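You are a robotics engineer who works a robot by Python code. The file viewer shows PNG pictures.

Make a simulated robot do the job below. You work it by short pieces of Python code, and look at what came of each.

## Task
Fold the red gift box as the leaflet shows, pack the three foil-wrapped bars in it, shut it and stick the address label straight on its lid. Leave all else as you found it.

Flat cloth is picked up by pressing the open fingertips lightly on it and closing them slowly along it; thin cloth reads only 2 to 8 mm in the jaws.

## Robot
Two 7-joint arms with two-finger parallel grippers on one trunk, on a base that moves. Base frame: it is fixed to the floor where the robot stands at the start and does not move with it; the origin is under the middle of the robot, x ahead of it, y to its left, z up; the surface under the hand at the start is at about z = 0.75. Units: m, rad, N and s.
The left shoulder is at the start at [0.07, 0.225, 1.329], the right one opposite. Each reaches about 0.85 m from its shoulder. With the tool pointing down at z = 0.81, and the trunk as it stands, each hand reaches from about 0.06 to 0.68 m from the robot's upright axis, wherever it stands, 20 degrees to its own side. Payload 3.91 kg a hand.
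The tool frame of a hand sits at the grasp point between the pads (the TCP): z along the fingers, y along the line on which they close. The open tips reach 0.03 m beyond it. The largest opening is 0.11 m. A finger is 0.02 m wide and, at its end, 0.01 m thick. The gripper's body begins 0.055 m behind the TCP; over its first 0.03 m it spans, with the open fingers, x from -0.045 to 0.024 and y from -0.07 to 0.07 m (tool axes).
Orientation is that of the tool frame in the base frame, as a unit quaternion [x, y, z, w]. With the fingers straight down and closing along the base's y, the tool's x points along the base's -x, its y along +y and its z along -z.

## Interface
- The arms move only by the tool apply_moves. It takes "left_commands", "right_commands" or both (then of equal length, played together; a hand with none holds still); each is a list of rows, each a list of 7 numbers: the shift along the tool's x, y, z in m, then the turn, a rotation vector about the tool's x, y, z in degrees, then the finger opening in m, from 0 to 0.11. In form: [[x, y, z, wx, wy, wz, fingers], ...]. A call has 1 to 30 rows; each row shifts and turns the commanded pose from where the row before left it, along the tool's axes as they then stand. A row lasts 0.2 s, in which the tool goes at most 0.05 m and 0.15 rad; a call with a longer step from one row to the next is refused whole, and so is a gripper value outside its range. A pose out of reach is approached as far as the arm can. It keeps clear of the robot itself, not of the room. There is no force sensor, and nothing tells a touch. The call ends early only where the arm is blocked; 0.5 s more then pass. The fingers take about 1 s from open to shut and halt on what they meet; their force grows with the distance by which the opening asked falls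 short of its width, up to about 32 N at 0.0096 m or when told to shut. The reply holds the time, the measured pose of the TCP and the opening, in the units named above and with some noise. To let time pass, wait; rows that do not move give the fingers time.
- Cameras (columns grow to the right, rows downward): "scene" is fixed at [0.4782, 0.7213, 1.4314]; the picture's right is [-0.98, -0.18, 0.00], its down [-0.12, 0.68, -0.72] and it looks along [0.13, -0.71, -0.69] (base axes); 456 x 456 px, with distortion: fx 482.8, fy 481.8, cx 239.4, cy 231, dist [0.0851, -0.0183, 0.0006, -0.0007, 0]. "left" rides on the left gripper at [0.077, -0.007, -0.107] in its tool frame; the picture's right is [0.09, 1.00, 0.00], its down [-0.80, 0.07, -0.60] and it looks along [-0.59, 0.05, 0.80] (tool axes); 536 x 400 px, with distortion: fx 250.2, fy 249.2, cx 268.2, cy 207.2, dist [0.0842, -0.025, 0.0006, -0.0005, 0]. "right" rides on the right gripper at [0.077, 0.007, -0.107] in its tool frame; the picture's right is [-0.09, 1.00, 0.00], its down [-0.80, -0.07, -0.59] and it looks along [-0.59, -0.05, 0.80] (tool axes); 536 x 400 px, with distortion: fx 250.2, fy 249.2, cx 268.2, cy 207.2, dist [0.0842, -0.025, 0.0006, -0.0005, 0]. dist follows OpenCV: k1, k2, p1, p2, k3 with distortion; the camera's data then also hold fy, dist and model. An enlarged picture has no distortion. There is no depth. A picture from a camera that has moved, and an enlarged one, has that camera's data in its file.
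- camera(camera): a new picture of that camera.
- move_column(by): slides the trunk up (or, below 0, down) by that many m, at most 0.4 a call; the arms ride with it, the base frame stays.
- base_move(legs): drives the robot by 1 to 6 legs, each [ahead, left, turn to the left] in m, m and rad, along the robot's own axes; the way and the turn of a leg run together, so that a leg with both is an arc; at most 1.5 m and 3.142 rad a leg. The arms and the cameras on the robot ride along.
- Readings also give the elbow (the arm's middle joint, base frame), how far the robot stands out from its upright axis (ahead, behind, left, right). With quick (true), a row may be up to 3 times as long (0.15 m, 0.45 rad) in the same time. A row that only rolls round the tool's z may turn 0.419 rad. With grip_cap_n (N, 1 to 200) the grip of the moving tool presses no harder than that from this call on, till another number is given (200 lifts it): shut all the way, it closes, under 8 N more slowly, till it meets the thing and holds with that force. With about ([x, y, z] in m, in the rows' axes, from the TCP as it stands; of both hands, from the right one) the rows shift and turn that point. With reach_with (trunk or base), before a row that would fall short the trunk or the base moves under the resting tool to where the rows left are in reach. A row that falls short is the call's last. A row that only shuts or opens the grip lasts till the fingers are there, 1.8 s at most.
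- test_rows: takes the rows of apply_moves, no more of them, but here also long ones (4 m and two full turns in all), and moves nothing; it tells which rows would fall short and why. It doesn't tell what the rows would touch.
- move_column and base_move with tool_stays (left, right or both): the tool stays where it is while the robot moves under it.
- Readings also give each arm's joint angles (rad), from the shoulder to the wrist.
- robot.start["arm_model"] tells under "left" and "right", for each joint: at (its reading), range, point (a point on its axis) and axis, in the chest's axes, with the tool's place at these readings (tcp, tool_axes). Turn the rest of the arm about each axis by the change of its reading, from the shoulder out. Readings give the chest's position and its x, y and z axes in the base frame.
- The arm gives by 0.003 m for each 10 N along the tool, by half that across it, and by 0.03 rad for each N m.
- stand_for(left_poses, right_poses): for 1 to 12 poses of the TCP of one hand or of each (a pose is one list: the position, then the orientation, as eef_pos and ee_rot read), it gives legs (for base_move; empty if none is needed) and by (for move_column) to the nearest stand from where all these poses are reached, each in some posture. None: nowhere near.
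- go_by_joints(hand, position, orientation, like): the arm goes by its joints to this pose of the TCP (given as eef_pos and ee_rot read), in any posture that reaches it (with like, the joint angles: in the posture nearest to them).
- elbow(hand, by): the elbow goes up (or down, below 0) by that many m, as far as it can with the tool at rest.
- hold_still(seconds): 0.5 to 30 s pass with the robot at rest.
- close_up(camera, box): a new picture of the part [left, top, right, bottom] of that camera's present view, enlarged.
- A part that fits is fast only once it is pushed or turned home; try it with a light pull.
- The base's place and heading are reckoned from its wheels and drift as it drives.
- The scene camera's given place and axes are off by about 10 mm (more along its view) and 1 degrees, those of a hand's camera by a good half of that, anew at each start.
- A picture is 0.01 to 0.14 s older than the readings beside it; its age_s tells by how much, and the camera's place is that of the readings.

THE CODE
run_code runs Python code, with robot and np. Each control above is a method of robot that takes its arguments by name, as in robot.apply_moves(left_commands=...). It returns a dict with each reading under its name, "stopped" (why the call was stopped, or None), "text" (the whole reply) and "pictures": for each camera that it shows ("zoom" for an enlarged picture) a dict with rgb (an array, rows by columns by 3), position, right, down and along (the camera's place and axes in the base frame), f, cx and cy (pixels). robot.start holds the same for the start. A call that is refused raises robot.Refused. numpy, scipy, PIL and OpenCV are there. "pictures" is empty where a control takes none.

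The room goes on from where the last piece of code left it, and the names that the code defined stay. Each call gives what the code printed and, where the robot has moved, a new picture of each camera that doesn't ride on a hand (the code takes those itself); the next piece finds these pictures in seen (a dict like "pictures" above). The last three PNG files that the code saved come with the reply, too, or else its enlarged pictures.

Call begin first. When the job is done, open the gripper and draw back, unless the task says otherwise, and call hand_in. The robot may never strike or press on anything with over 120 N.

Request:
begin()

```text
The code runs in /workdir/runs/start0.
time_s: 0.0
left_eef_pos: [0.6297, 0.1057, 0.9783]
left_ee_rot: [0.001, 1.0, 0.001, -0.001]
left_gripper_width: 0.1102
left_joint angles: [0.71, -0.15, -0.054, 1.056, -0.372, -1.785, 0.503]
left_elbow: [0.2764, 0.1796, 1.1138]
right_eef_pos: [0.4092, -0.3091, 1.0428]
right_ee_rot: [-0.001, 1.0, 0.0, 0.0]
right_gripper_width: 0.1098
right_joint angles: [-0.658, 2.314, 0.304, 2.1, -0.867, 0.257, 2.559]
right_elbow: [0.2135, -0.4407, 1.4796]
trunk travel left (down, up): [-0.824, 0.116]
robot x, y, heading: [0.0024, -0.0013, 0.001]
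stands out: [0.679, 0.265, 0.286, 0.525]
chest position: [0.0041, -0.0018, 1.3289]
chest axes: [[1.0, 0.0, -0.0043], [0.0, 1.0, 0.0013], [0.0043, -0.0013, 1.0]]
at 0 s; pictures: scene
```

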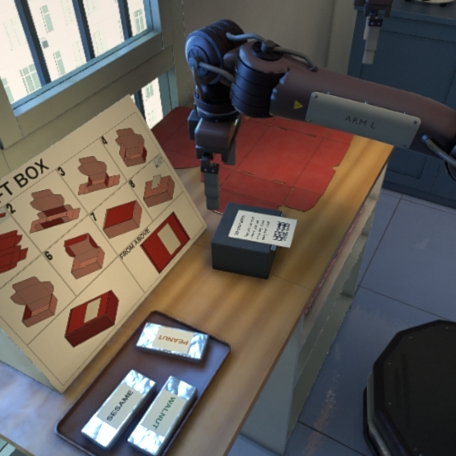

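```python
from PIL import Image
import cv2, json
def save(p,name,scale=1):
    im=Image.fromarray(p['rgb'])
    if scale!=1: im=im.resize((int(im.width*scale),int(im.height*scale)),Image.LANCZOS)
    im.save(name)
print({k:v for k,v in robot.start.items() if k not in('pictures',)})
l=robot.camera(camera='left'); r=robot.camera(camera='right')
print(l['text'])
save(l['pictures']['left'],'l.png',2); save(r['pictures']['right'],'r.png',2)
z=robot.close_up(camera='scene',box=[0,90,230,400])
save(z['pictures']['zoom'],'z.png')
print({k:(v if k!='rgb' else v.shape) for k,v in z['pictures']['zoom'].items()})
print({k:(v if k!='rgb' else v.shape) for k,v in l['pictures']['left'].items()})
```

```text
{'stopped': None, 'text': 'time_s: 0.0\nleft_eef_pos: [0.6297, 0.1057, 0.9783]\nleft_ee_rot: [0.001, 1.0, 0.001, -0.001]\nleft_gripper_width: 0.1102\nleft_joint angles: [0.71, -0.15, -0.054, 1.056, -0.372, -1.785, 0.503]\nleft_elbow: [0.2764, 0.1796, 1.1138]\nright_eef_pos: [0.4092, -0.3091, 1.0428]\nright_ee_rot: [-0.001, 1.0, 0.0, 0.0]\nright_gripper_width: 0.1098\nright_joint angles: [-0.658, 2.314, 0.304, 2.1, -0.867, 0.257, 2.559]\nright_elbow: [0.2135, -0.4407, 1.4796]\ntrunk travel left (down, up): [-0.824, 0.116]\nrobot x, y, heading: [0.0024, -0.0013, 0.001]\nstands out: [0.679, 0.265, 0.286, 0.525]\nchest position: [0.0041, -0.0018, 1.3289]\nchest axes: [[1.0, 0.0, -0.0043], [0.0, 1.0, 0.0013], [0.0043, -0.0013, 1.0]]', 'time_s': 0.0, 'left_eef_pos': [0.6297, 0.1057, 0.9783], 'left_ee_rot': [0.001, 1.0, 0.001, -0.001], 'left_gripper_width': 0.1102, 'left_joint angles': [0.71, -0.15, -0.054, 1.056, -0.372, -1.785, 0.503], 'left_elbow': [0.2764, 0.1796, 1.1138], 'right_eef_pos': [0.4092, -0.3091, 1.0428], 'right_ee_rot': [-0.001, 1.0, 0.0, 0.0], 'right_gripper_width': 0.1098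, 'right_joint angles': [-0.658, 2.314, 0.304, 2.1, -0.867, 0.257, 2.559], 'right_elbow': [0.2135, -0.4407, 1.4796], 'trunk travel left (down, up)': [-0.824, 0.116], 'robot x, y, heading': [0.0024, -0.0013, 0.001], 'stands out': [0.679, 0.265, 0.286, 0.525], 'chest position': [0.0041, -0.0018, 1.3289], 'chest axes': [[1.0, 0.0, -0.0043], [0.0, 1.0, 0.0013], [0.0043, -0.0013, 1.0]], 'arm_model': {'left': {'at': [0.71, -0.14957, -0.05498, 1.05523, -0.37141, -1.78565, 0.50283], 'range': [[-1.15192, 2.96706], [-0.40143, 2.56563], [-2.56563, 2.56563], [0.03491, 2.51327], [-1.46608, 1.46608], [-2.00713, 2.00713], [-3.00197, 3.00197]], 'point': [[0.0643, 0.1567, 0.0003], [0.0643, 0.2267, 0.0002], [0.1226, 0.2132, -0.067], [0.2736, 0.1807, -0.2107], [0.5542, 0.1443, -0.1714], [0.6183, 0.109, -0.1549], [0.6187, 0.1089, -0.2099]], 'axis': [[0.0, -1.0, 0.0013], [0.7555, 0.0008, 0.6551], [-0.6478, 0.1499, 0.7469], [-0.1389, -0.9873, 0.0777], [-0.1942, 0.1041, 0.9754], [-0.4818, -0.8763, -0.0024], [-0.0076, 0.0014, 1.0]], 'slides': [False, False, False, False, False, False, False], 'tcp': [0.6198, 0.1087, -0.3449], 'tool_axes': [[-1.0, -0.0001, -0.0076], [-0.0001, 1.0, -0.0014], [0.0076, -0.0014, -1.0]]}, 'right': {'at': [-0.65747, 2.31448, 0.30334, 2.10015, -0.86743, 0.25587, 2.55795], 'range': [[-1.15192, 2.96706], [-0.40143, 2.56563], [-2.56563, 2.56563], [0.03491, 2.51327], [-1.46608, 1.46608], [-2.00713, 2.00713], [-3.00197, 3.00197]], 'point': [[0.0643, -0.1533, 0.0007], [0.0643, -0.2233, 0.0008], [0.1013, -0.2895, 0.0492], [0.2055, -0.4398, 0.1542], [0.3817, -0.295, -0.0179], [0.3981, -0.3056, -0.0903], [0.3986, -0.3057, -0.1453]], 'axis': [[0.0, -1.0, 0.0013], [-0.7941, 0.0008, 0.6077], [0.4115, -0.7352, 0.5386], [0.1896, 0.6471, 0.7385], [0.8053, -0.5327, 0.26], [0.551, 0.8345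, 0.0031], [0.0078, -0.0014, -1.0]], 'slides': [False, False, False, False, False, False, False], 'tcp': [0.3996, -0.3059, -0.2803], 'tool_axes': [[-1.0, 0.0, -0.0078], [0.0, 1.0, -0.0014], [0.0078, -0.0014, -1.0]]}}}
taken
{'position': array([0.4782, 0.7213, 1.4314]), 'right': array([-0.9835, -0.181 ,  0.    ]), 'down': array([-0.1247,  0.6779, -0.7245]), 'along': array([ 0.1311, -0.7126, -0.6893]), 'f': 715.0, 'cx': 348.3, 'cy': 207.8, 'age_s': 0.057, 'rgb': (456, 456, 3)}
{'position': array([0.5511, 0.0992, 1.0844]), 'right': array([-0.0877,  0.9961,  0.0014]), 'down': array([0.8016, 0.0698, 0.5939]), 'along': array([ 0.5915,  0.0532, -0.8045]), 'f': 250.2, 'cx': 268.2, 'cy': 207.2, 'fy': 249.2, 'dist': array([ 0.0842, -0.025 ,  0.0006, -0.0005,  0.    ]), 'model': 'radial', 'age_s': 0.025, 'rgb': (400, 536, 3)}
at 0 s; pictures: l.png, r.png, z.png
```

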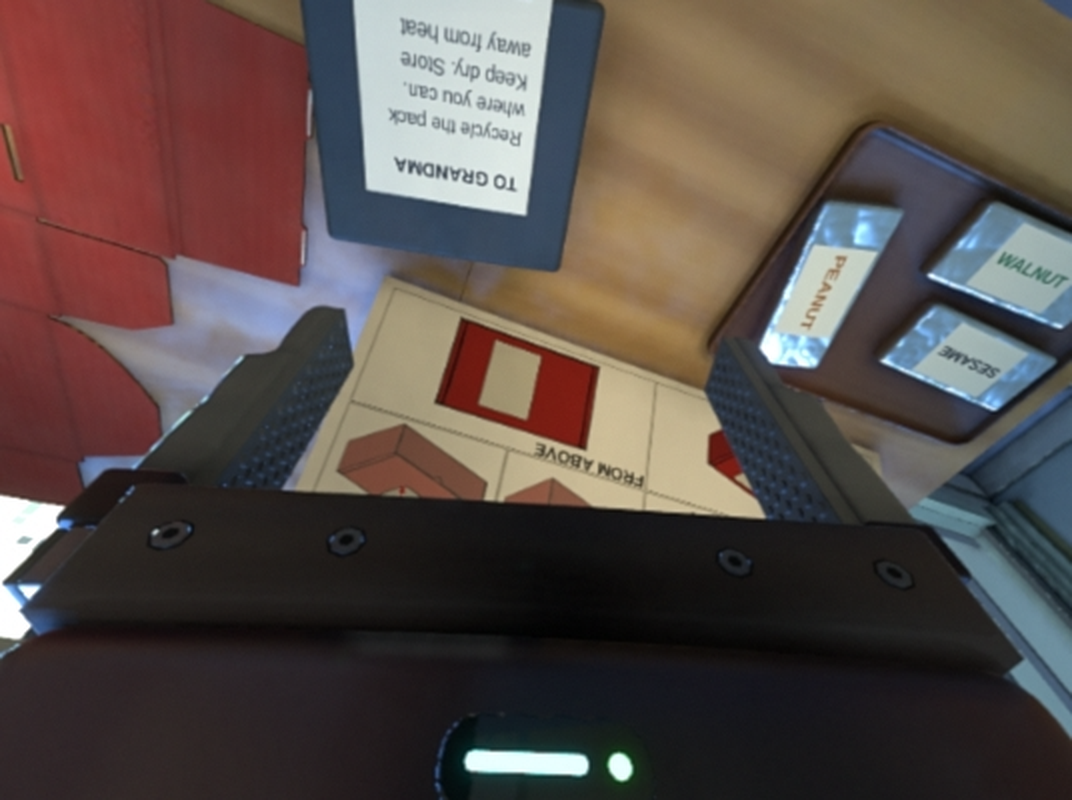

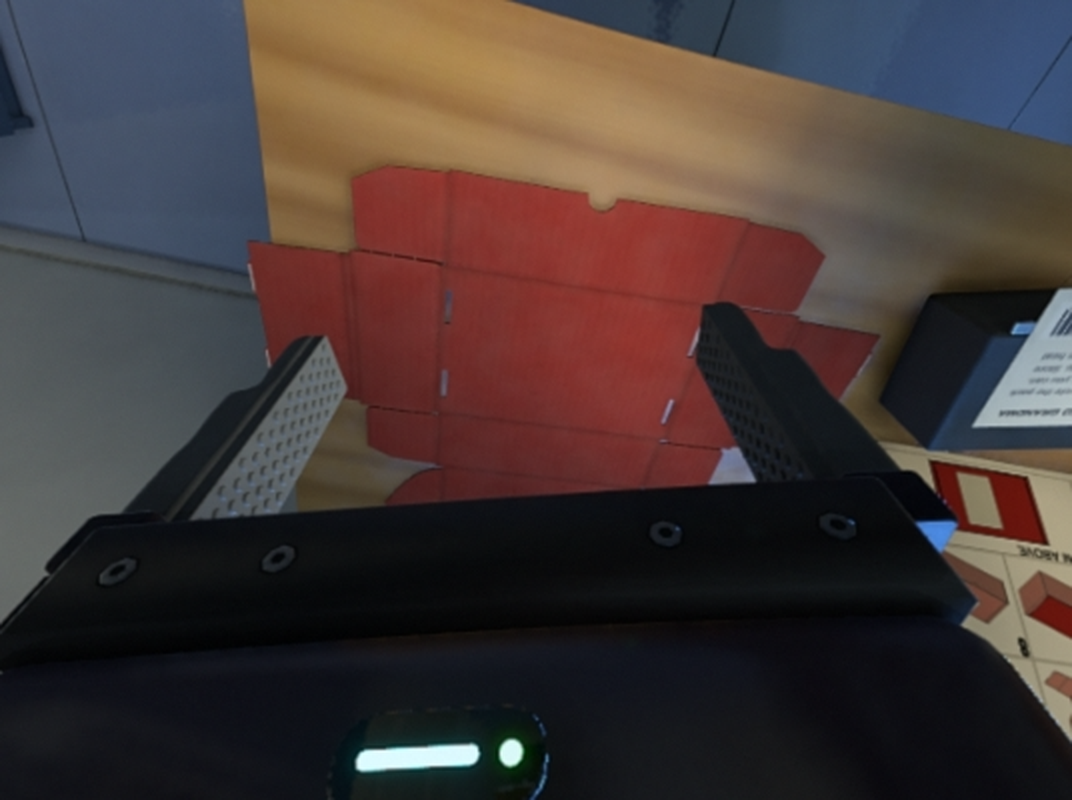

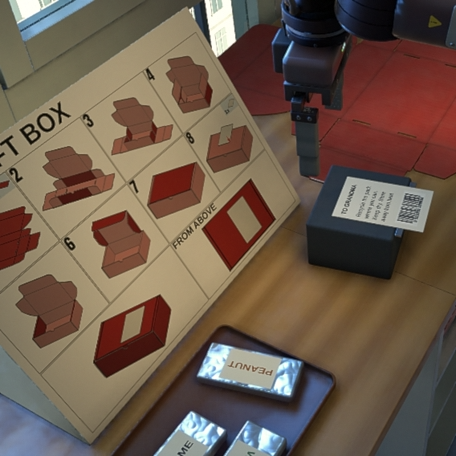

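```python
ims=[]
for b in ([0,160,90,250],[55,125,145,215],[100,100,190,190],[0,245,90,335],[55,190,145,280],[115,160,215,260]):
    z=robot.close_up(camera='scene',box=b); ims.append(z['pictures']['zoom']['rgb'])
Image.fromarray(np.vstack([np.hstack(ims[:3]),np.hstack(ims[3:])])).save('a.png')
```

```text
at 0 s; pictures: a.png
```

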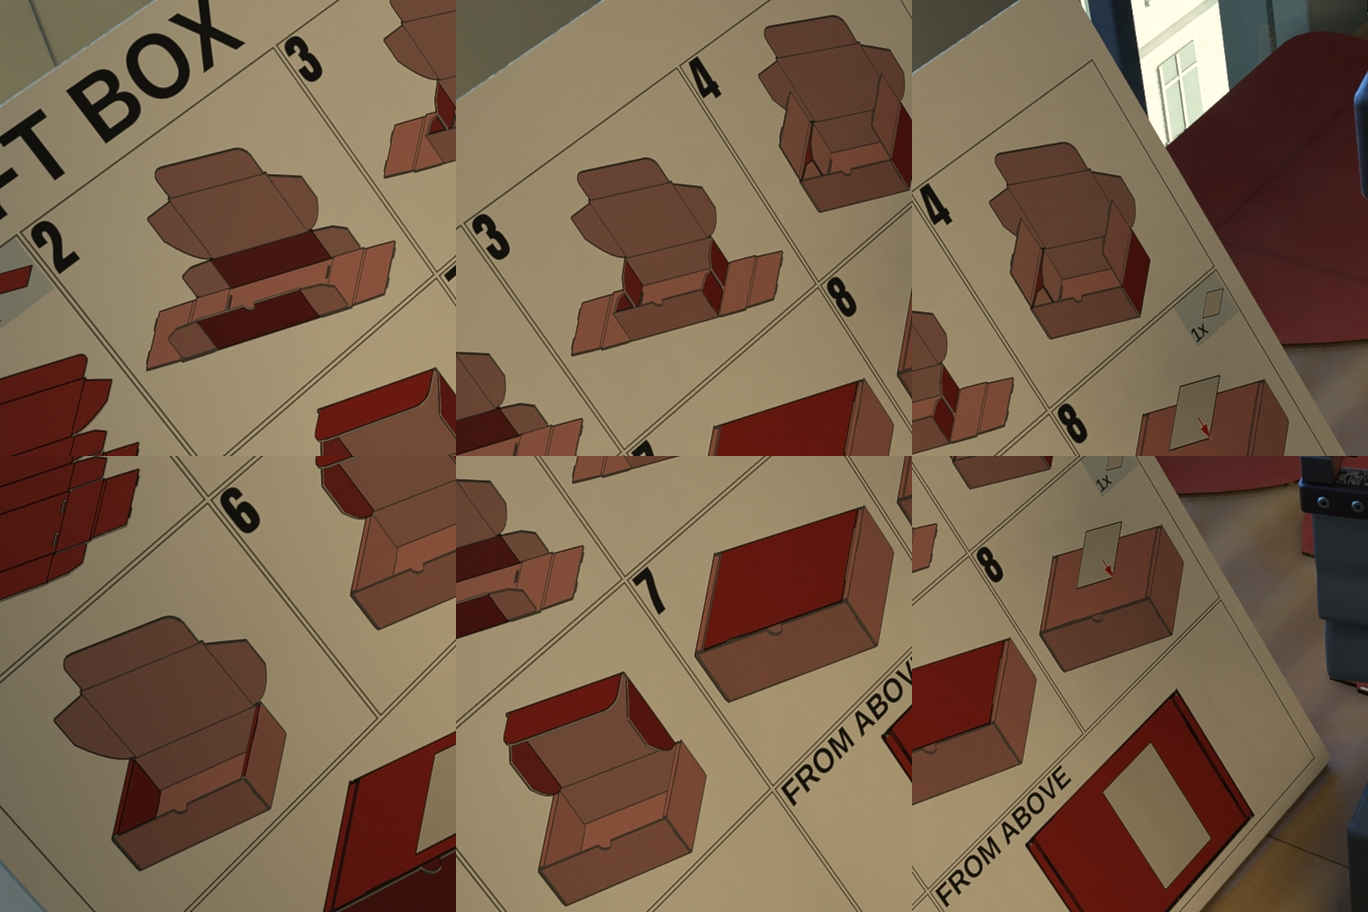

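```python
from scipy.spatial.transform import Rotation as Rot, Slerp
from PIL import ImageDraw
np.set_printoptions(precision=4,suppress=True,linewidth=160)
def proj(p,P):
    P=np.atleast_2d(np.asarray(P,float))-np.asarray(p['position'])
    x=P@np.asarray(p['right']); y=P@np.asarray(p['down']); z=P@np.asarray(p['along'])
    z=np.where(z<1e-4,1e-4,z)
    x=x/z;y=y/z
    if p.get('dist') is not None:
        k1,k2,p1,p2,k3=p['dist']; r2=x*x+y*y; r2c=np.minimum(r2,2.6)
        f=1+k1*r2c+k2*r2c**2+k3*r2c**3
        x,y=x*f+2*p1*x*y+p2*(r2c+2*x*x), y*f+p1*(r2c+2*y*y)+2*p2*x*y
    return np.stack([p['f']*x+p['cx'],p.get('fy',p['f'])*y+p['cy']],-1)
def ray(p,uv):
    uv=np.atleast_2d(np.asarray(uv,float))
    K=np.array([[p['f'],0,p['cx']],[0,p.get('fy',p['f']),p['cy']],[0,0,1]])
    d=np.asarray(p['dist'],float) if p.get('dist') is not None else np.zeros(5)
    n=cv2.undistortPointsIter(uv.reshape(-1,1,2),K,d,None,None,(3,50,1e-9)).reshape(-1,2)
    D=n[:,:1]*np.asarray(p['right'])+n[:,1:]*np.asarray(p['down'])+np.asarray(p['along'])
    return D/np.linalg.norm(D,axis=1,keepdims=True)
def onz(p,uv,z):
    D=ray(p,uv); o=np.asarray(p['position'])
    return o+D*((z-o[2])/D[:,2])[:,None]
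def tri(obs):
    A=np.zeros((3,3));b=np.zeros(3)
    for p,uv in obs:
        d=ray(p,uv)[0];M=np.eye(3)-np.outer(d,d);A+=M;b+=M@np.asarray(p['position'])
    X=np.linalg.solve(A,b)
    return X,[np.round(proj(p,X)[0]-uv,1) for p,uv in obs]
def ortho(p,z,x0,x1,y0,y1,s=1500,grid=0.05):
    # up=+x, left=+y
    H=int((x1-x0)*s);W=int((y1-y0)*s)
    X,Y=np.meshgrid(x1-(np.arange(H)+.5)/s,y1-(np.arange(W)+.5)/s,indexing='ij')
    uv=proj(p,np.stack([X.ravel(),Y.ravel(),np.full(X.size,z)],1)).astype(np.float32).reshape(H,W,2)
    im=cv2.remap(p['rgb'],uv[...,0],uv[...,1],cv2.INTER_CUBIC)
    if grid:
        im=np.ascontiguousarray(im)
        for x in np.arange(np.ceil(x0/grid)*grid,x1,grid):
            v=int((x1-x)*s); cv2.line(im,(0,v),(12,v),(255,255,0),1); cv2.putText(im,'%.2f'%x,(14,v+4),0,0.4,(255,255,0),1)
            for y in np.arange(np.ceil(y0/grid)*grid,y1,grid):
                u=int((y1-y)*s); cv2.drawMarker(im,(u,v),(0,255,255),cv2.MARKER_CROSS,5,1)
        for y in np.arange(np.ceil(y0/grid)*grid,y1,grid):
            u=int((y1-y)*s); cv2.putText(im,'%.2f'%y,(u-16,12),0,0.4,(255,255,0),1)
    return im
pr=r['pictures']['right']; pl=l['pictures']['left']
ps=robot.start['pictures']['scene']
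print({k:(v if k!='rgb' else v.shape) for k,v in ps.items()})
Image.fromarray(ortho(pr,0.75,0.25,0.9,-0.55,0.2)).save('a.png')
Image.fromarray(ortho(ps,0.75,0.25,0.95,-0.55,0.65,s=1000)).save('b.png')
```

```text
{'position': array([0.4782, 0.7213, 1.4314]), 'right': array([-0.9835, -0.181 ,  0.    ]), 'down': array([-0.1247,  0.6779, -0.7245]), 'along': array([ 0.1311, -0.7126, -0.6893]), 'f': 482.8, 'cx': 239.4, 'cy': 231.0, 'fy': 481.8, 'dist': array([ 0.0851, -0.0183,  0.0006, -0.0007,  0.    ]), 'model': 'radial', 'age_s': 0.057, 'rgb': (456, 456, 3)}
at 0 s; pictures: a.png, b.png
```

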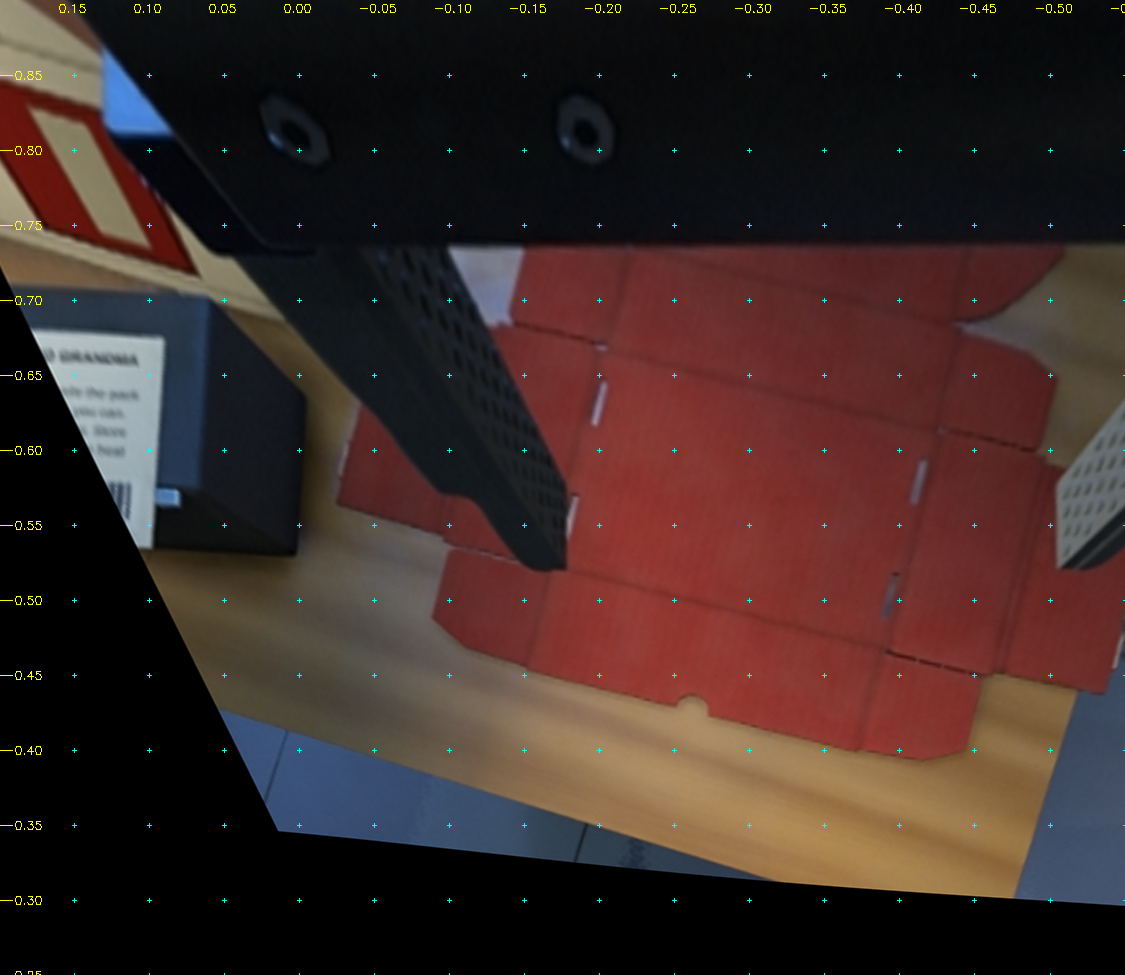

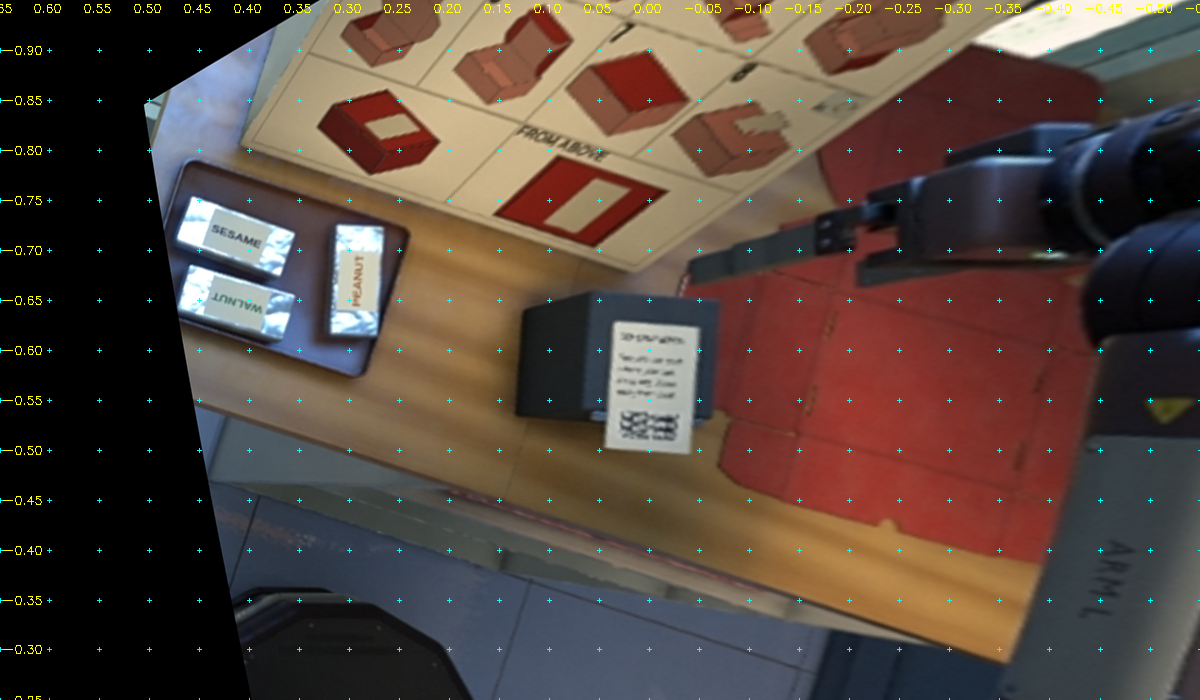

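```python
S={}
CMD={}
def upd(res):
    S.update({k:v for k,v in res.items() if k not in('pictures','text')}); return res
def meas(h): return np.array(S[h+'_eef_pos'],float), Rot.from_quat(S[h+'_ee_rot'])
def sync(h=None):
    for k in ([h] if h else ['left','right']):
        p,R=meas(k); g=CMD[k][2] if k in CMD else 0.11
        CMD[k]=[p,R,g]
upd(robot.start); sync()
def Rz(d): return Rot.from_euler('z',d,degrees=True)
def Ry(d): return Rot.from_euler('y',d,degrees=True)
def Rx(d): return Rot.from_euler('x',d,degrees=True)
DOWN=Rot.from_quat([0,1,0,0])
def plan(wl,wr,v,w):
    # wl/wr: lists of (pos,R,grip) ; returns per-hand lists of poses
    n=max(len(wl or []),len(wr or []))
    out={'left':[],'right':[]}; cur={h:list(CMD[h]) for h in out}
    for i in range(n):
        tg={}
        for h,ws in (('left',wl),('right',wr)):
            if ws and i<len(ws) and ws[i] is not None:
                t=list(ws[i])+[None]*(3-len(ws[i]))
                tg[h]=[np.array(t[0],float) if t[0] is not None else cur[h][0], t[1] if t[1] is not None else cur[h][1], t[2] if t[2] is not None else cur[h][2]]
            else: tg[h]=cur[h]
        k=1
        for h in out:
            k=max(k,int(np.ceil(np.linalg.norm(tg[h][0]-cur[h][0])/v-1e-6)),int(np.ceil((cur[h][1].inv()*tg[h][1]).magnitude()/w-1e-6)))
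        for h in out:
            rv=(cur[h][1].inv()*tg[h][1]).as_rotvec()
            for j in range(1,k+1):
                a=j/k
                out[h].append([cur[h][0]+a*(tg[h][0]-cur[h][0]),cur[h][1]*Rot.from_rotvec(rv*a),cur[h][2]+a*(tg[h][2]-cur[h][2]) if k>1 else tg[h][2]])
            cur[h]=tg[h]
    return out
def torows(start,poses):
    rows=[];p,R=start[0],start[1]
    for q,Q,g in poses:
        rows.append([float(x) for x in list(R.inv().apply(q-p))+list(np.degrees((R.inv()*Q).as_rotvec()))+[min(0.11,max(0,g))]]); p,R=q,Q
    return rows
def err(h):
    p,R=meas(h); return (p-CMD[h][0])*1000, np.degrees((R*CMD[h][1].inv()).as_rotvec())
def mv(L=None,R=None,v=0.035,w=0.12,quiet=False,**kw):
    if isinstance(L,tuple): L=[L]
    if isinstance(R,tuple): R=[R]
    P=plan(L,R,v,w); n=len(P['left']); hs=[h for h,x in (('left',L),('right',R)) if x]
    ok=True
    for i in range(0,n,30):
        a={h+'_commands':torows(CMD[h],P[h][i:i+30]) for h in hs}
        res=upd(robot.apply_moves(**a,**kw)); globals()['last']=res
        for h in hs: CMD[h]=list(P[h][i:i+30][-1])
        if res['stopped']:
            print('STOPPED',res['stopped']); print(res['text'][:600]); ok=False
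            for h in hs: print(h,'err',*err(h)); sync(h)
            break
    if not quiet:
        for h in hs:
            e=err(h); print(h,'at',meas(h)[0],'err mm',np.round(e[0],1),'deg',np.round(e[1],1),'grip',S[h+'_gripper_width'],'t',S['time_s'])
    return ok
def test(L=None,R=None):
    if isinstance(L,tuple): L=[L]
    if isinstance(R,tuple): R=[R]
    P=plan(L,R,10,10); hs=[h for h,x in (('left',L),('right',R)) if x]
    res=robot.test_rows(**{h+'_commands':torows(CMD[h],P[h]) for h in hs}); print(res['text']); return res
def cam(c): return robot.camera(camera=c)['pictures'][c]
def zoom(c,box): return robot.close_up(camera=c,box=[int(round(b)) for b in box])['pictures']['zoom']
print(onz(ps,[[380,187],[456,215],[400,197]],0))
test(L=([0.55,0.2,1.12],Ry(-20)*DOWN))
mv(L=([0.55,0.2,1.12],Ry(-20)*DOWN))
print(last['text'], last['pictures'].keys())
p=cam('left'); Image.fromarray(p['rgb'][::-1,::-1]).resize((1072,800),Image.LANCZOS).save('a.png')
```

```text
[[ 0.1522 -1.1758 -0.    ]
 [-0.166  -1.0313  0.    ]
 [ 0.0646 -1.1162  0.    ]]
left hand would fall short: row 1 (row 1: the arm would meet the robot's body; short by 0.128 m and 0.244 rad; another posture of the arm reaches the last pose; with reach_with the robot looks for a place from which the rows are in reach)
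left at [0.6007 0.1394 1.0253] err mm [ 50.7 -60.6 -94.7] deg [-0.  13.2  0.1] grip 0.1102 t 2.3
time_s: 2.3
left_eef_pos: [0.6007, 0.1394, 1.0253]
left_ee_rot: [-0.001, 0.998, 0.0, 0.059]
left_gripper_width: 0.1102
left_joint angles: [0.613, -0.225, 0.173, 1.361, -0.853, -1.944, 0.77]
left_elbow: [0.2582, 0.1569, 1.0994]
left hand out of reach, approached as far as the arm can: row 3 (row 3: the arm would meet the robot's body; short by 0.03 m and 0.052 rad)
right_eef_pos: [0.4096, -0.3092, 1.0427]
right_ee_rot: [-0.001, 1.0, 0.0, -0.001]
right_gripper_width: 0.1098
right_joint angles: [-0.658, 2.314, 0.304, 2.098, -0.867, 0.258, 2.557]
right_elbow: [0.2135, -0.4407, 1.4796]
left joints allow a turn about the tool's z of: [0.0, -3.665]
trunk travel left (down, up): [-0.824, 0.116]
robot x, y, heading: [0.0024, -0.0013, 0.001]
stands out: [0.638, 0.265, 0.289, 0.524]
chest position: [0.0041, -0.0017, 1.3286]
chest axes: [[1.0, 0.0, -0.0043], [0.0, 1.0, 0.0012], [0.0043, -0.0012, 1.0]] dict_keys([])
at 2 s; pictures: scene, a.png
```

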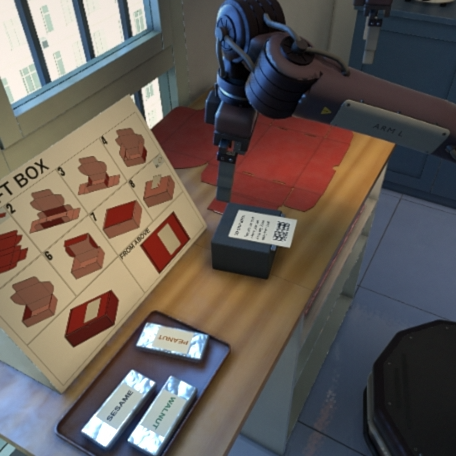

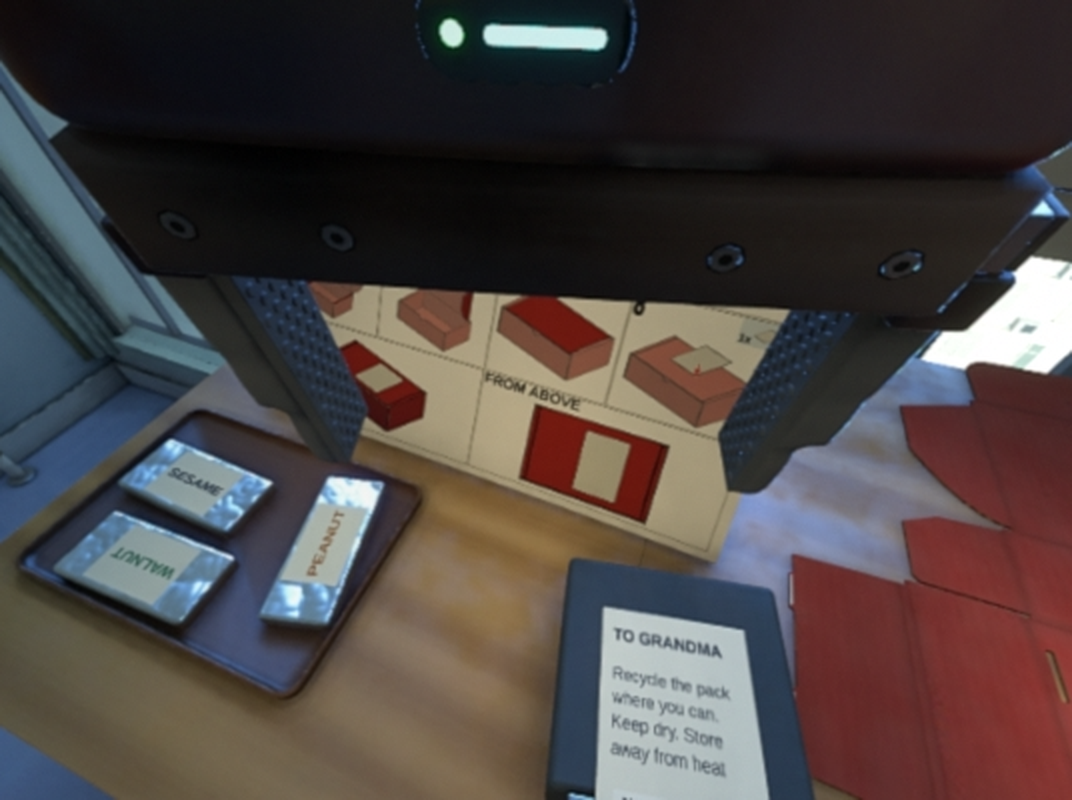

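```python
from scipy.optimize import least_squares
AM=robot.start['arm_model']
def chest(): return np.array(S['chest position']), np.array(S['chest axes']).T
def fk(h,q,ch=None,full=False):
    m=AM[h]; Rm=np.eye(3); t=np.zeros(3); pts=[]
    for i in range(7):
        a=np.array(m['axis'][i]); a=a/np.linalg.norm(a); p=np.array(m['point'][i])
        pts.append(Rm@p+t)
        Ri=Rot.from_rotvec(a*(q[i]-m['at'][i])).as_matrix()
        t=t+Rm@(p-Ri@p); Rm=Rm@Ri
    c,C=ch or chest()
    P=C@(Rm@np.array(m['tcp'])+t)+c; Q=C@Rm@np.array(m['tool_axes']).T
    if full: return P,Rot.from_matrix(Q),np.array([C@x+c for x in pts])
    return P,Rot.from_matrix(Q)
def ik(h,p,R,q0,ch=None,wq=0.003):
    rg=np.array(AM[h]['range']); q0=np.clip(q0,rg[:,0]+0.031,rg[:,1]-0.031)
    def f(q):
        P,Q=fk(h,q,ch); return np.r_[P-p,0.3*(Q*R.inv()).as_rotvec(),wq*(q-q0)]
    s=least_squares(f,q0,bounds=(rg[:,0]+0.03,rg[:,1]-0.03),max_nfev=60)
    return s.x,np.linalg.norm(s.fun[:6])
for h in('left','right'):
    P,Q,pts=fk(h,S[h+'_joint angles'],full=True); print(P,Q.as_quat(),S[h+'_eef_pos'],pts[3],S[h+'_elbow'])
def sols(h,p,R,n=14,ch=None):
    rg=np.array(AM[h]['range']); out=[]
    rs=np.random.RandomState(0)
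    for i in range(n):
        q,e=ik(h,np.array(p),R,rg[:,0]+(0.15+0.7*rs.rand(7))*(rg[:,1]-rg[:,0]),ch)
        if e<0.003: out.append((np.min(np.minimum(q-rg[:,0],rg[:,1]-q)),q,fk(h,q,ch,True)[2][3]))
    out.sort(key=lambda x:-x[0]); return out
for s in sols('left',[0.45,0.25,1.1],Ry(-35)*DOWN): print(round(s[0],2),s[1],s[2])
print()
for s in sols('left',[0.5,0.1,0.8],DOWN): print(round(s[0],2),s[1],s[2])
```

```text
[0.5949 0.1414 1.0292] [-0.0017  0.9981 -0.0003  0.0622] [0.6007, 0.1394, 1.0253] [0.2532 0.1615 1.1003] [0.2582, 0.1569, 1.0994]
[ 0.403  -0.3072  1.0464] [0.0002 1.     0.0008 0.0016] [0.4096, -0.3092, 1.0427] [ 0.2103 -0.4418  1.4812] [0.2135, -0.4407, 1.4796]
0.17 [ 1.3741  1.2941 -1.367   2.3385 -1.2715 -0.5437  2.5078] [0.168  0.5083 1.3131]
0.14 [-0.0372  0.2528 -0.1492  2.3773  0.715  -1.7352 -0.4356] [0.0773 0.2972 1.0371]
0.13 [-0.0673  0.1387 -0.0642  2.3869  0.484  -1.7158 -0.3425] [0.0683 0.2653 1.0308]
0.12 [-0.0796  0.0515  0.0007  2.3922  0.2997 -1.707  -0.2651] [0.0645 0.2405 1.0286]
0.12 [-0.0828 -0.0141  0.0495  2.3946  0.1606 -1.7023 -0.2066] [0.0634 0.2218 1.0282]
0.12 [-0.0792 -0.0774  0.0978  2.3951  0.0249 -1.7013 -0.1496] [0.0645 0.2038 1.0289]
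0.11 [-0.0232 -0.293   0.2752  2.3879 -0.4528 -1.7148  0.054 ] [0.0809 0.1436 1.0396]
0.11 [ 1.0558  1.2604 -1.0155  2.3304 -1.3596 -0.5779  2.4837] [0.1674 0.5055 1.2849]
0.03 [ 0.0172 -0.3714  0.3484  2.3809 -0.6311 -1.7276  0.1293] [0.092  0.1225 1.0471]
0.03 [ 0.8499  1.2098 -0.7803  2.323  -1.4361 -0.6094  2.4643] [0.1672 0.5007 1.2609]
0.03 [ 0.8449  1.2099 -0.7747  2.323  -1.4361 -0.6091  2.4623] [0.1669 0.5008 1.2605]

0.43 [ 0.3461  0.0239 -0.2704  1.1304 -0.7928 -1.4126  1.0338] [0.1883 0.2269 1.0531]
0.4 [ 1.3175  0.2008 -2.163   1.1032 -0.8885  0.0431  2.565 ] [0.3534 0.2686 1.2436]
0.37 [ 0.2653 -0.0297 -0.2506  1.2112 -0.3713 -1.4685  0.619 ] [0.1657 0.2112 1.0446]
0.33 [ 0.2359 -0.0743 -0.278   1.2322  0.0574 -1.479   0.2301] [0.1569 0.1973 1.0428]
0.32 [ 0.2353 -0.0849 -0.2841  1.2293  0.1473 -1.4778  0.149 ] [0.1566 0.194  1.043 ]
0.31 [ 1.0057  0.2946 -1.5215  1.004  -1.1595 -0.3803  2.186 ] [0.3163 0.293  1.1728]
0.3 [ 0.2373 -0.102  -0.2921  1.2209  0.2813 -1.4734  0.0275] [0.157  0.1888 1.0438]
0.03 [ 0.3715 -0.3714 -0.0485  1.0071  1.1489 -1.212  -0.9363] [0.1883 0.1152 1.0759]
at 2 s; pictures: none, as the robot has not moved
```

```python
def gj(h,p,R,like=None):
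    a=dict(hand=h,position=[float(x) for x in p],orientation=[float(x) for x in R.as_quat()])
    if like is not None: a['like']=[float(x) for x in like]
    res=upd(robot.go_by_joints(**a)); globals()['last']=res
    CMD[h]=[np.array(p,float),R,CMD[h][2]]
    print(h,'gj',res['stopped'],*err(h),S[h+'_joint angles'],S[h+'_elbow'])
    if np.linalg.norm(err(h)[0])>4: sync(h)
def mv(L=None,R=None,v=0.035,w=0.12,quiet=False,**kw):
    if isinstance(L,tuple): L=[L]
    if isinstance(R,tuple): R=[R]
    P=plan(L,R,v,w); n=len(P['left']); hs=[h for h,x in (('left',L),('right',R)) if x]
    ok=True
    for i in range(0,n,30):
        a={h+'_commands':torows(CMD[h],P[h][i:i+30]) for h in hs}
        res=upd(robot.apply_moves(**a,**kw)); globals()['last']=res
        for h in hs: CMD[h]=list(P[h][i:i+30][-1])
        odd=[x for x in res['text'].split('\n') if 'reach' in x or 'short' in x or 'block' in x]
        if res['stopped'] or odd:
            print('STOPPED',res['stopped'],odd); ok=False
            for h in hs: print(h,'err',*err(h)); sync(h)
            break
    if not quiet:
        for h in hs:
            e=err(h); print(h,'at',meas(h)[0],'err mm',np.round(e[0],1),'deg',np.round(e[1],1),'grip',S[h+'_gripper_width'],'t',S['time_s'])
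    return ok
sync('left')
gj('left',[0.50,0.16,1.10],Rz(-12)*Ry(-35)*DOWN,like=[1.37,1.29,-1.367,2.2,-1.27,-0.54,2.5])
p=cam('left'); Image.fromarray(p['rgb'][::-1,::-1]).resize((1072,800),Image.LANCZOS).save('a.png')
```

```text
left gj None [0.7 0.7 0.6] [-0.0084  0.0249  0.2041] [1.349, 0.977, -1.316, 2.157, -1.3, -0.55, 2.405] [0.2484, 0.462, 1.2919]
at 6 s; pictures: scene, a.png
```

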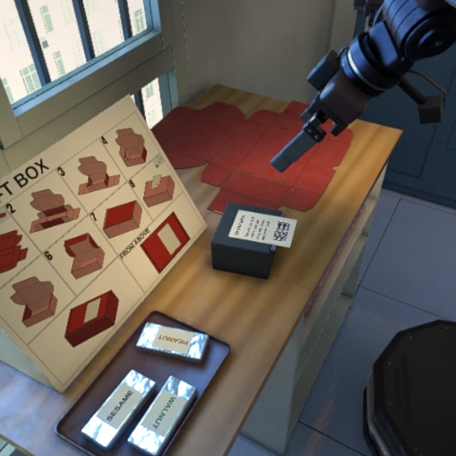

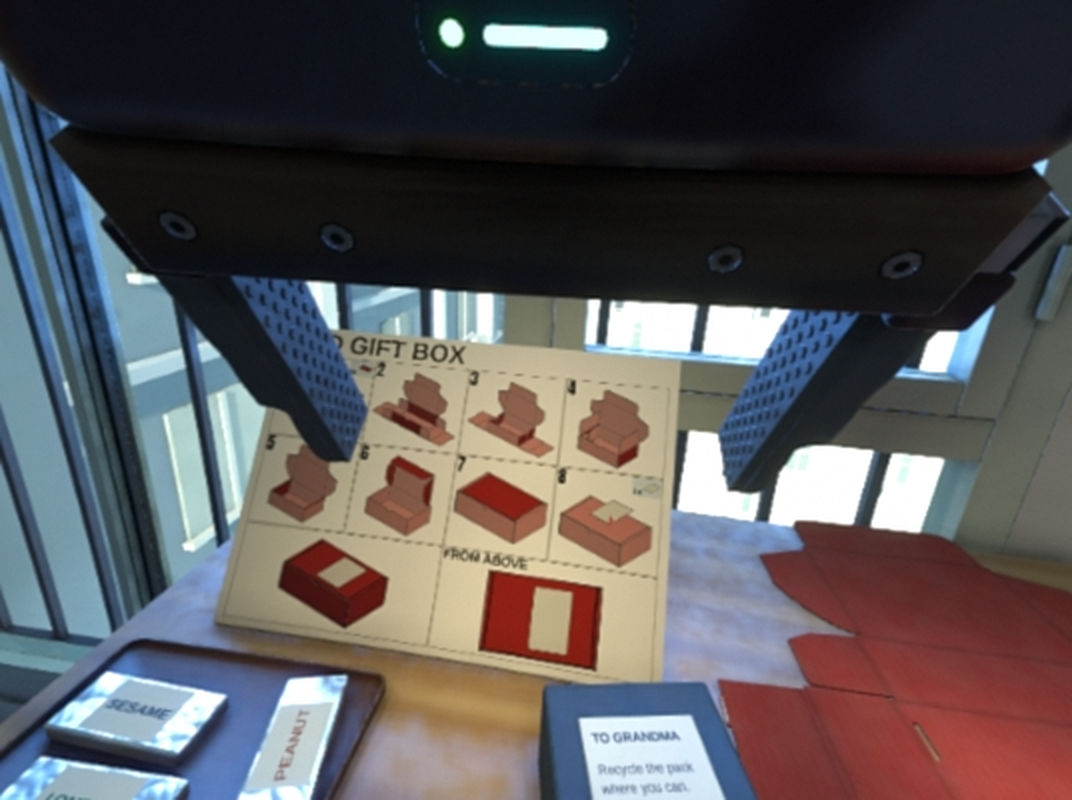

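```python
mv(L=([0.52,0.25,1.10],Rz(-15)*Ry(-35)*DOWN))
p=cam('left')
def flip(a): return np.ascontiguousarray(a[::-1,::-1])
Image.fromarray(flip(p['rgb'])).resize((1072,800),Image.LANCZOS).save('a.png')
z=zoom('left',[150,30,400,250]); print(z['rgb'].shape,z['f'],z['cx'],z['cy'])
Image.fromarray(flip(z['rgb'])).resize((1072,800),Image.LANCZOS).save('b.png')
```

```text
left at [0.52   0.2465 1.1012] err mm [ 0.  -3.5  1.2] deg [ 0.1 -0.2  0.1] grip 0.1102 t 7.6
(396, 536, 3) 460.3 255.9 316.7
at 8 s; pictures: scene, a.png, b.png
```

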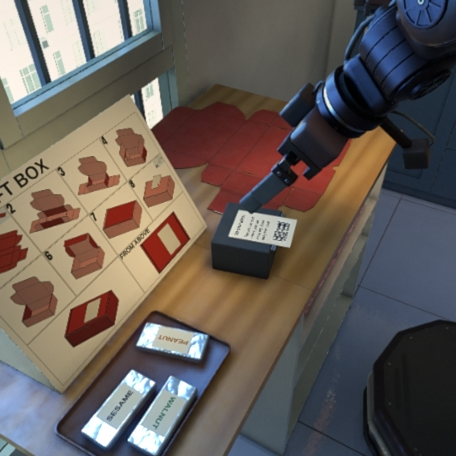

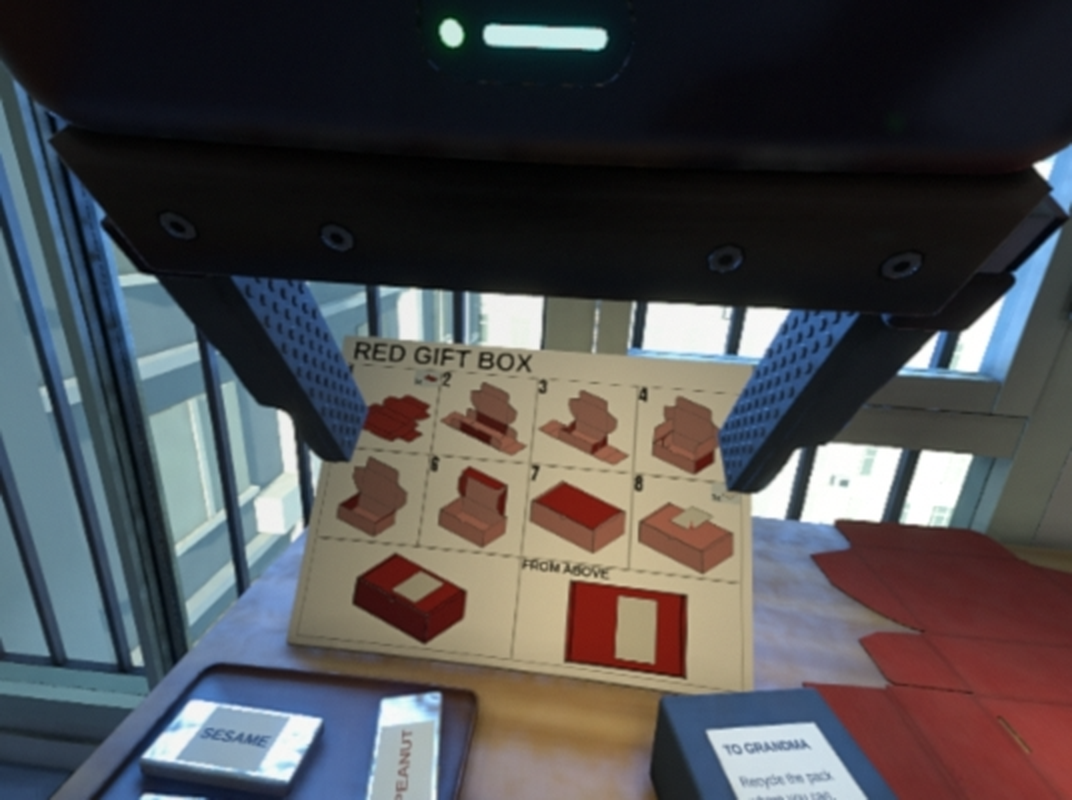

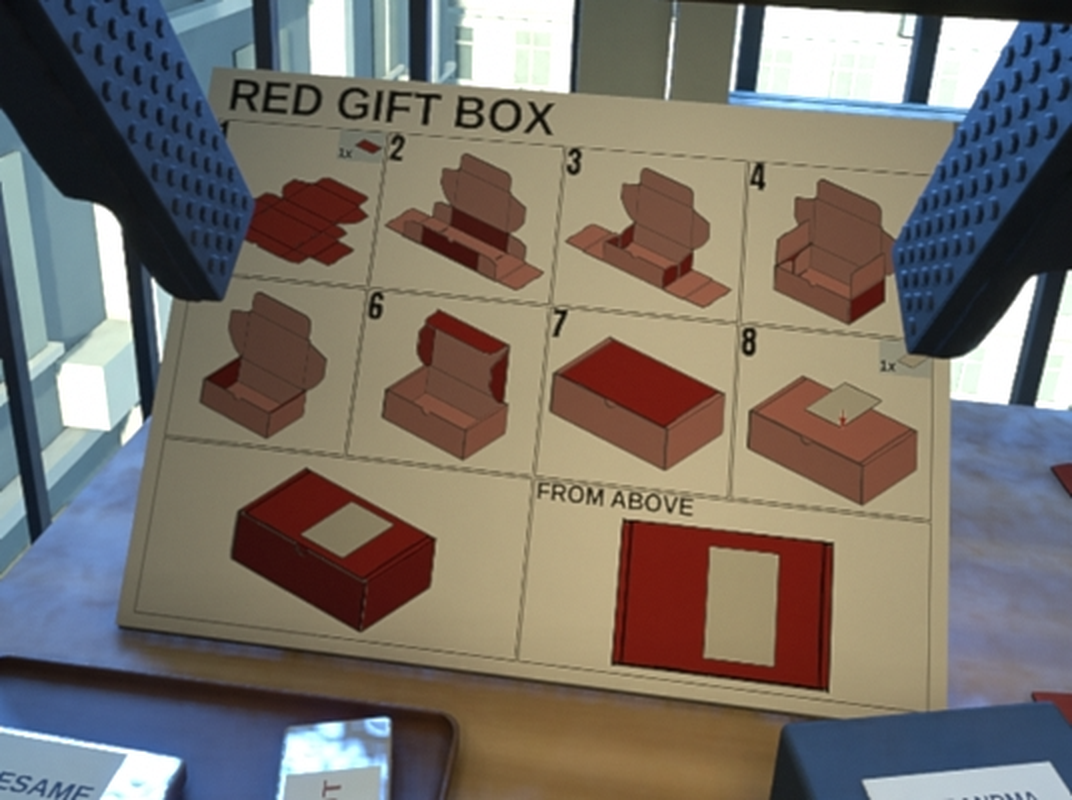

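```python
z=zoom('left',[180,50,270,117]); zl=z
Image.fromarray(flip(z['rgb'])).resize((1072,800),Image.LANCZOS).save('a.png'); print(z['rgb'].shape)
z=zoom('left',[285,70,375,137])
Image.fromarray(flip(z['rgb'])).resize((1072,800),Image.LANCZOS).save('b.png')
z=zoom('left',[200,105,370,215])
Image.fromarray(flip(z['rgb'])).resize((1072,800),Image.LANCZOS).save('c.png')
```

```text
(396, 536, 3)
at 8 s; pictures: a.png, b.png, c.png
```

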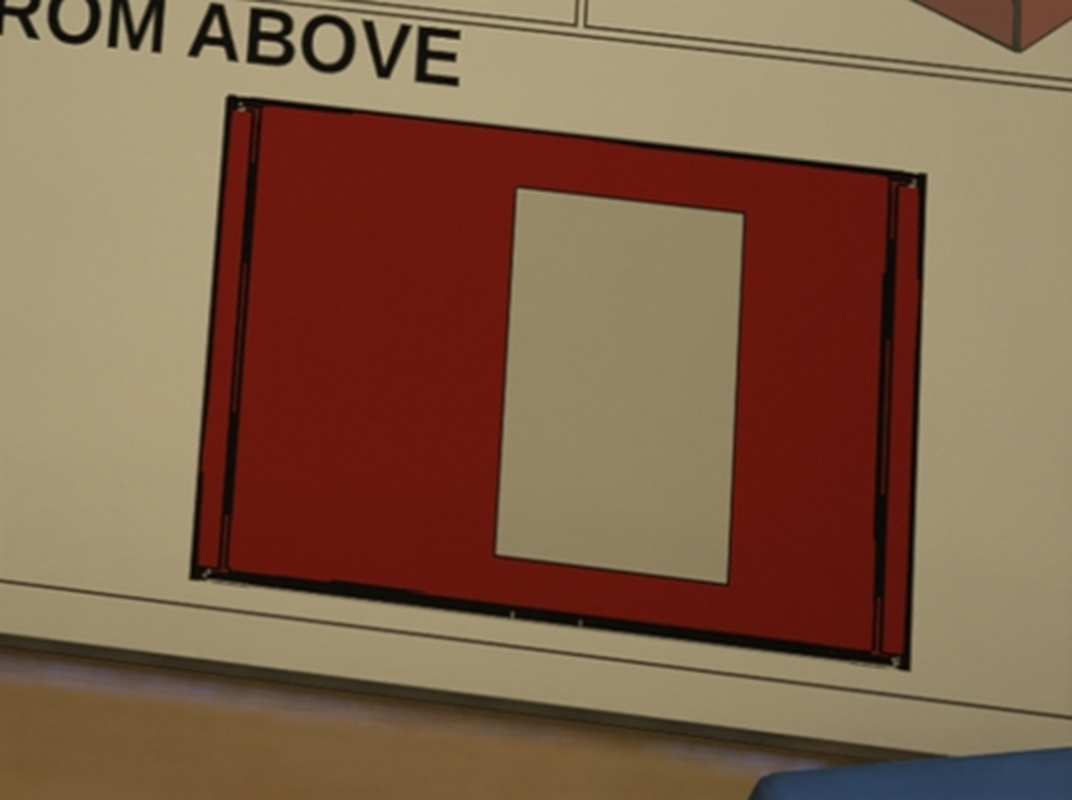

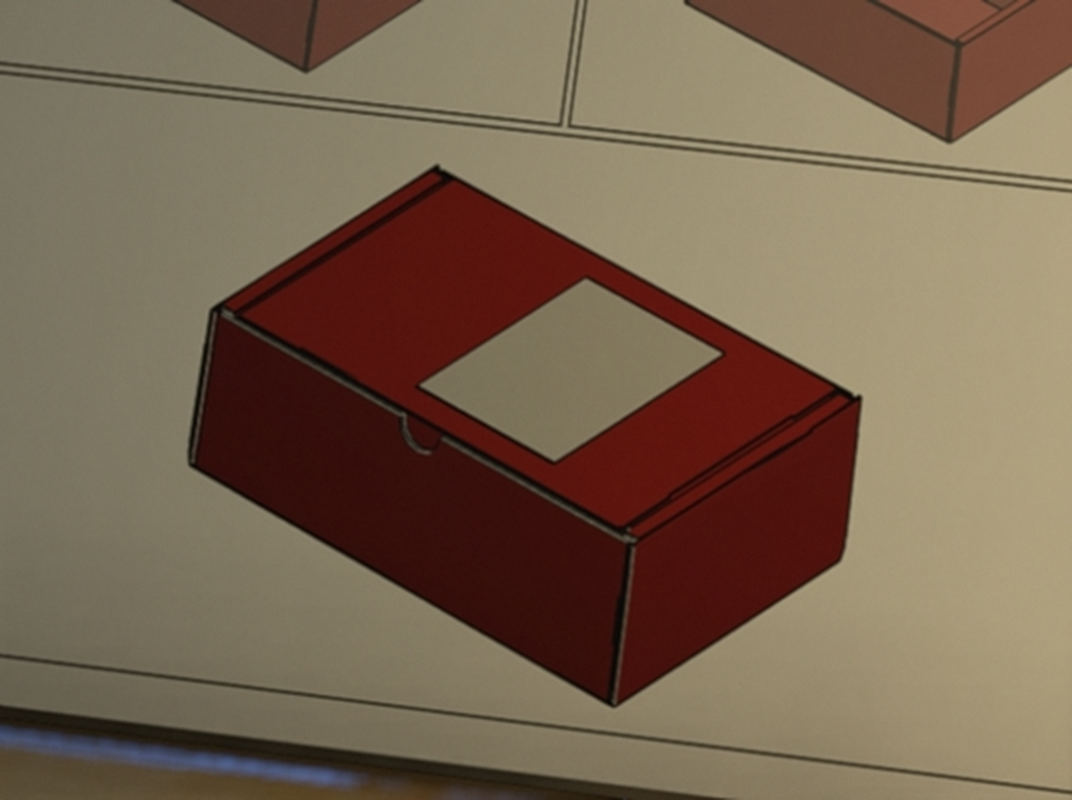

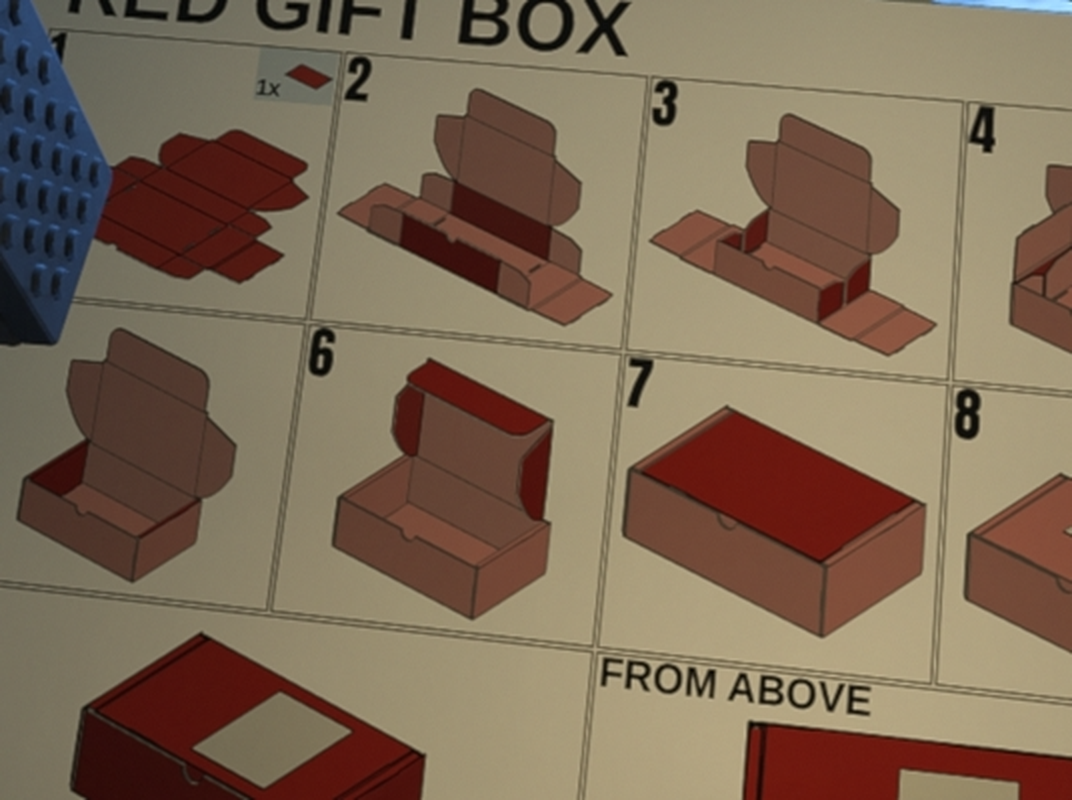

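```python
Hm=cv2.getPerspectiveTransform(np.float32([[228,96],[926,174],[909,669],[191,578]]),np.float32([[0,1],[1,1],[1,0],[0,0]]))
print(cv2.perspectiveTransform(np.float32([[[517,187],[745,212],[728,585],[495,555],[262,107],[888,178],[872,652],[230,570]]]),Hm))
print(onz(ps,[[290,456],[245,440],[350,310],[370,370],[365,400]],0))
scene0=seen['scene']
mv(L=([0.45,0.18,1.08],Rz(-13)*DOWN),R=([0.30,-0.25,1.05],Rz(-13)*Ry(15)*DOWN))
p=cam('right'); Image.fromarray(flip(p['rgb'])).resize((1072,800),Image.LANCZOS).save('a.png')
pl1=cam('left'); Image.fromarray(flip(pl1['rgb'])).resize((1072,800),Image.LANCZOS).save('b.png')
```

```text
[[[0.4242 0.8773]
  [0.7485 0.8791]
  [0.7482 0.1204]
  [0.4237 0.1221]
  [0.0505 0.9848]
  [0.9471 0.9829]
  [0.9489 0.0241]
  [0.0541 0.0258]]]
[[ 0.4397  0.1321  0.    ]
 [ 0.5735  0.1119  0.    ]
 [ 0.2776 -0.4195  0.    ]
 [ 0.2109 -0.1863  0.    ]
 [ 0.2281 -0.0783  0.    ]]
left at [0.4499 0.1783 1.0801] err mm [-0.1 -1.7  0.1] deg [0.  0.1 0.1] grip 0.1102 t 10.0
right at [ 0.296  -0.2475  1.0515] err mm [-4.   2.5  1.5] deg [0.2 0.1 0.1] grip 0.1098 t 10.0
at 10 s; pictures: scene, a.png, b.png
```

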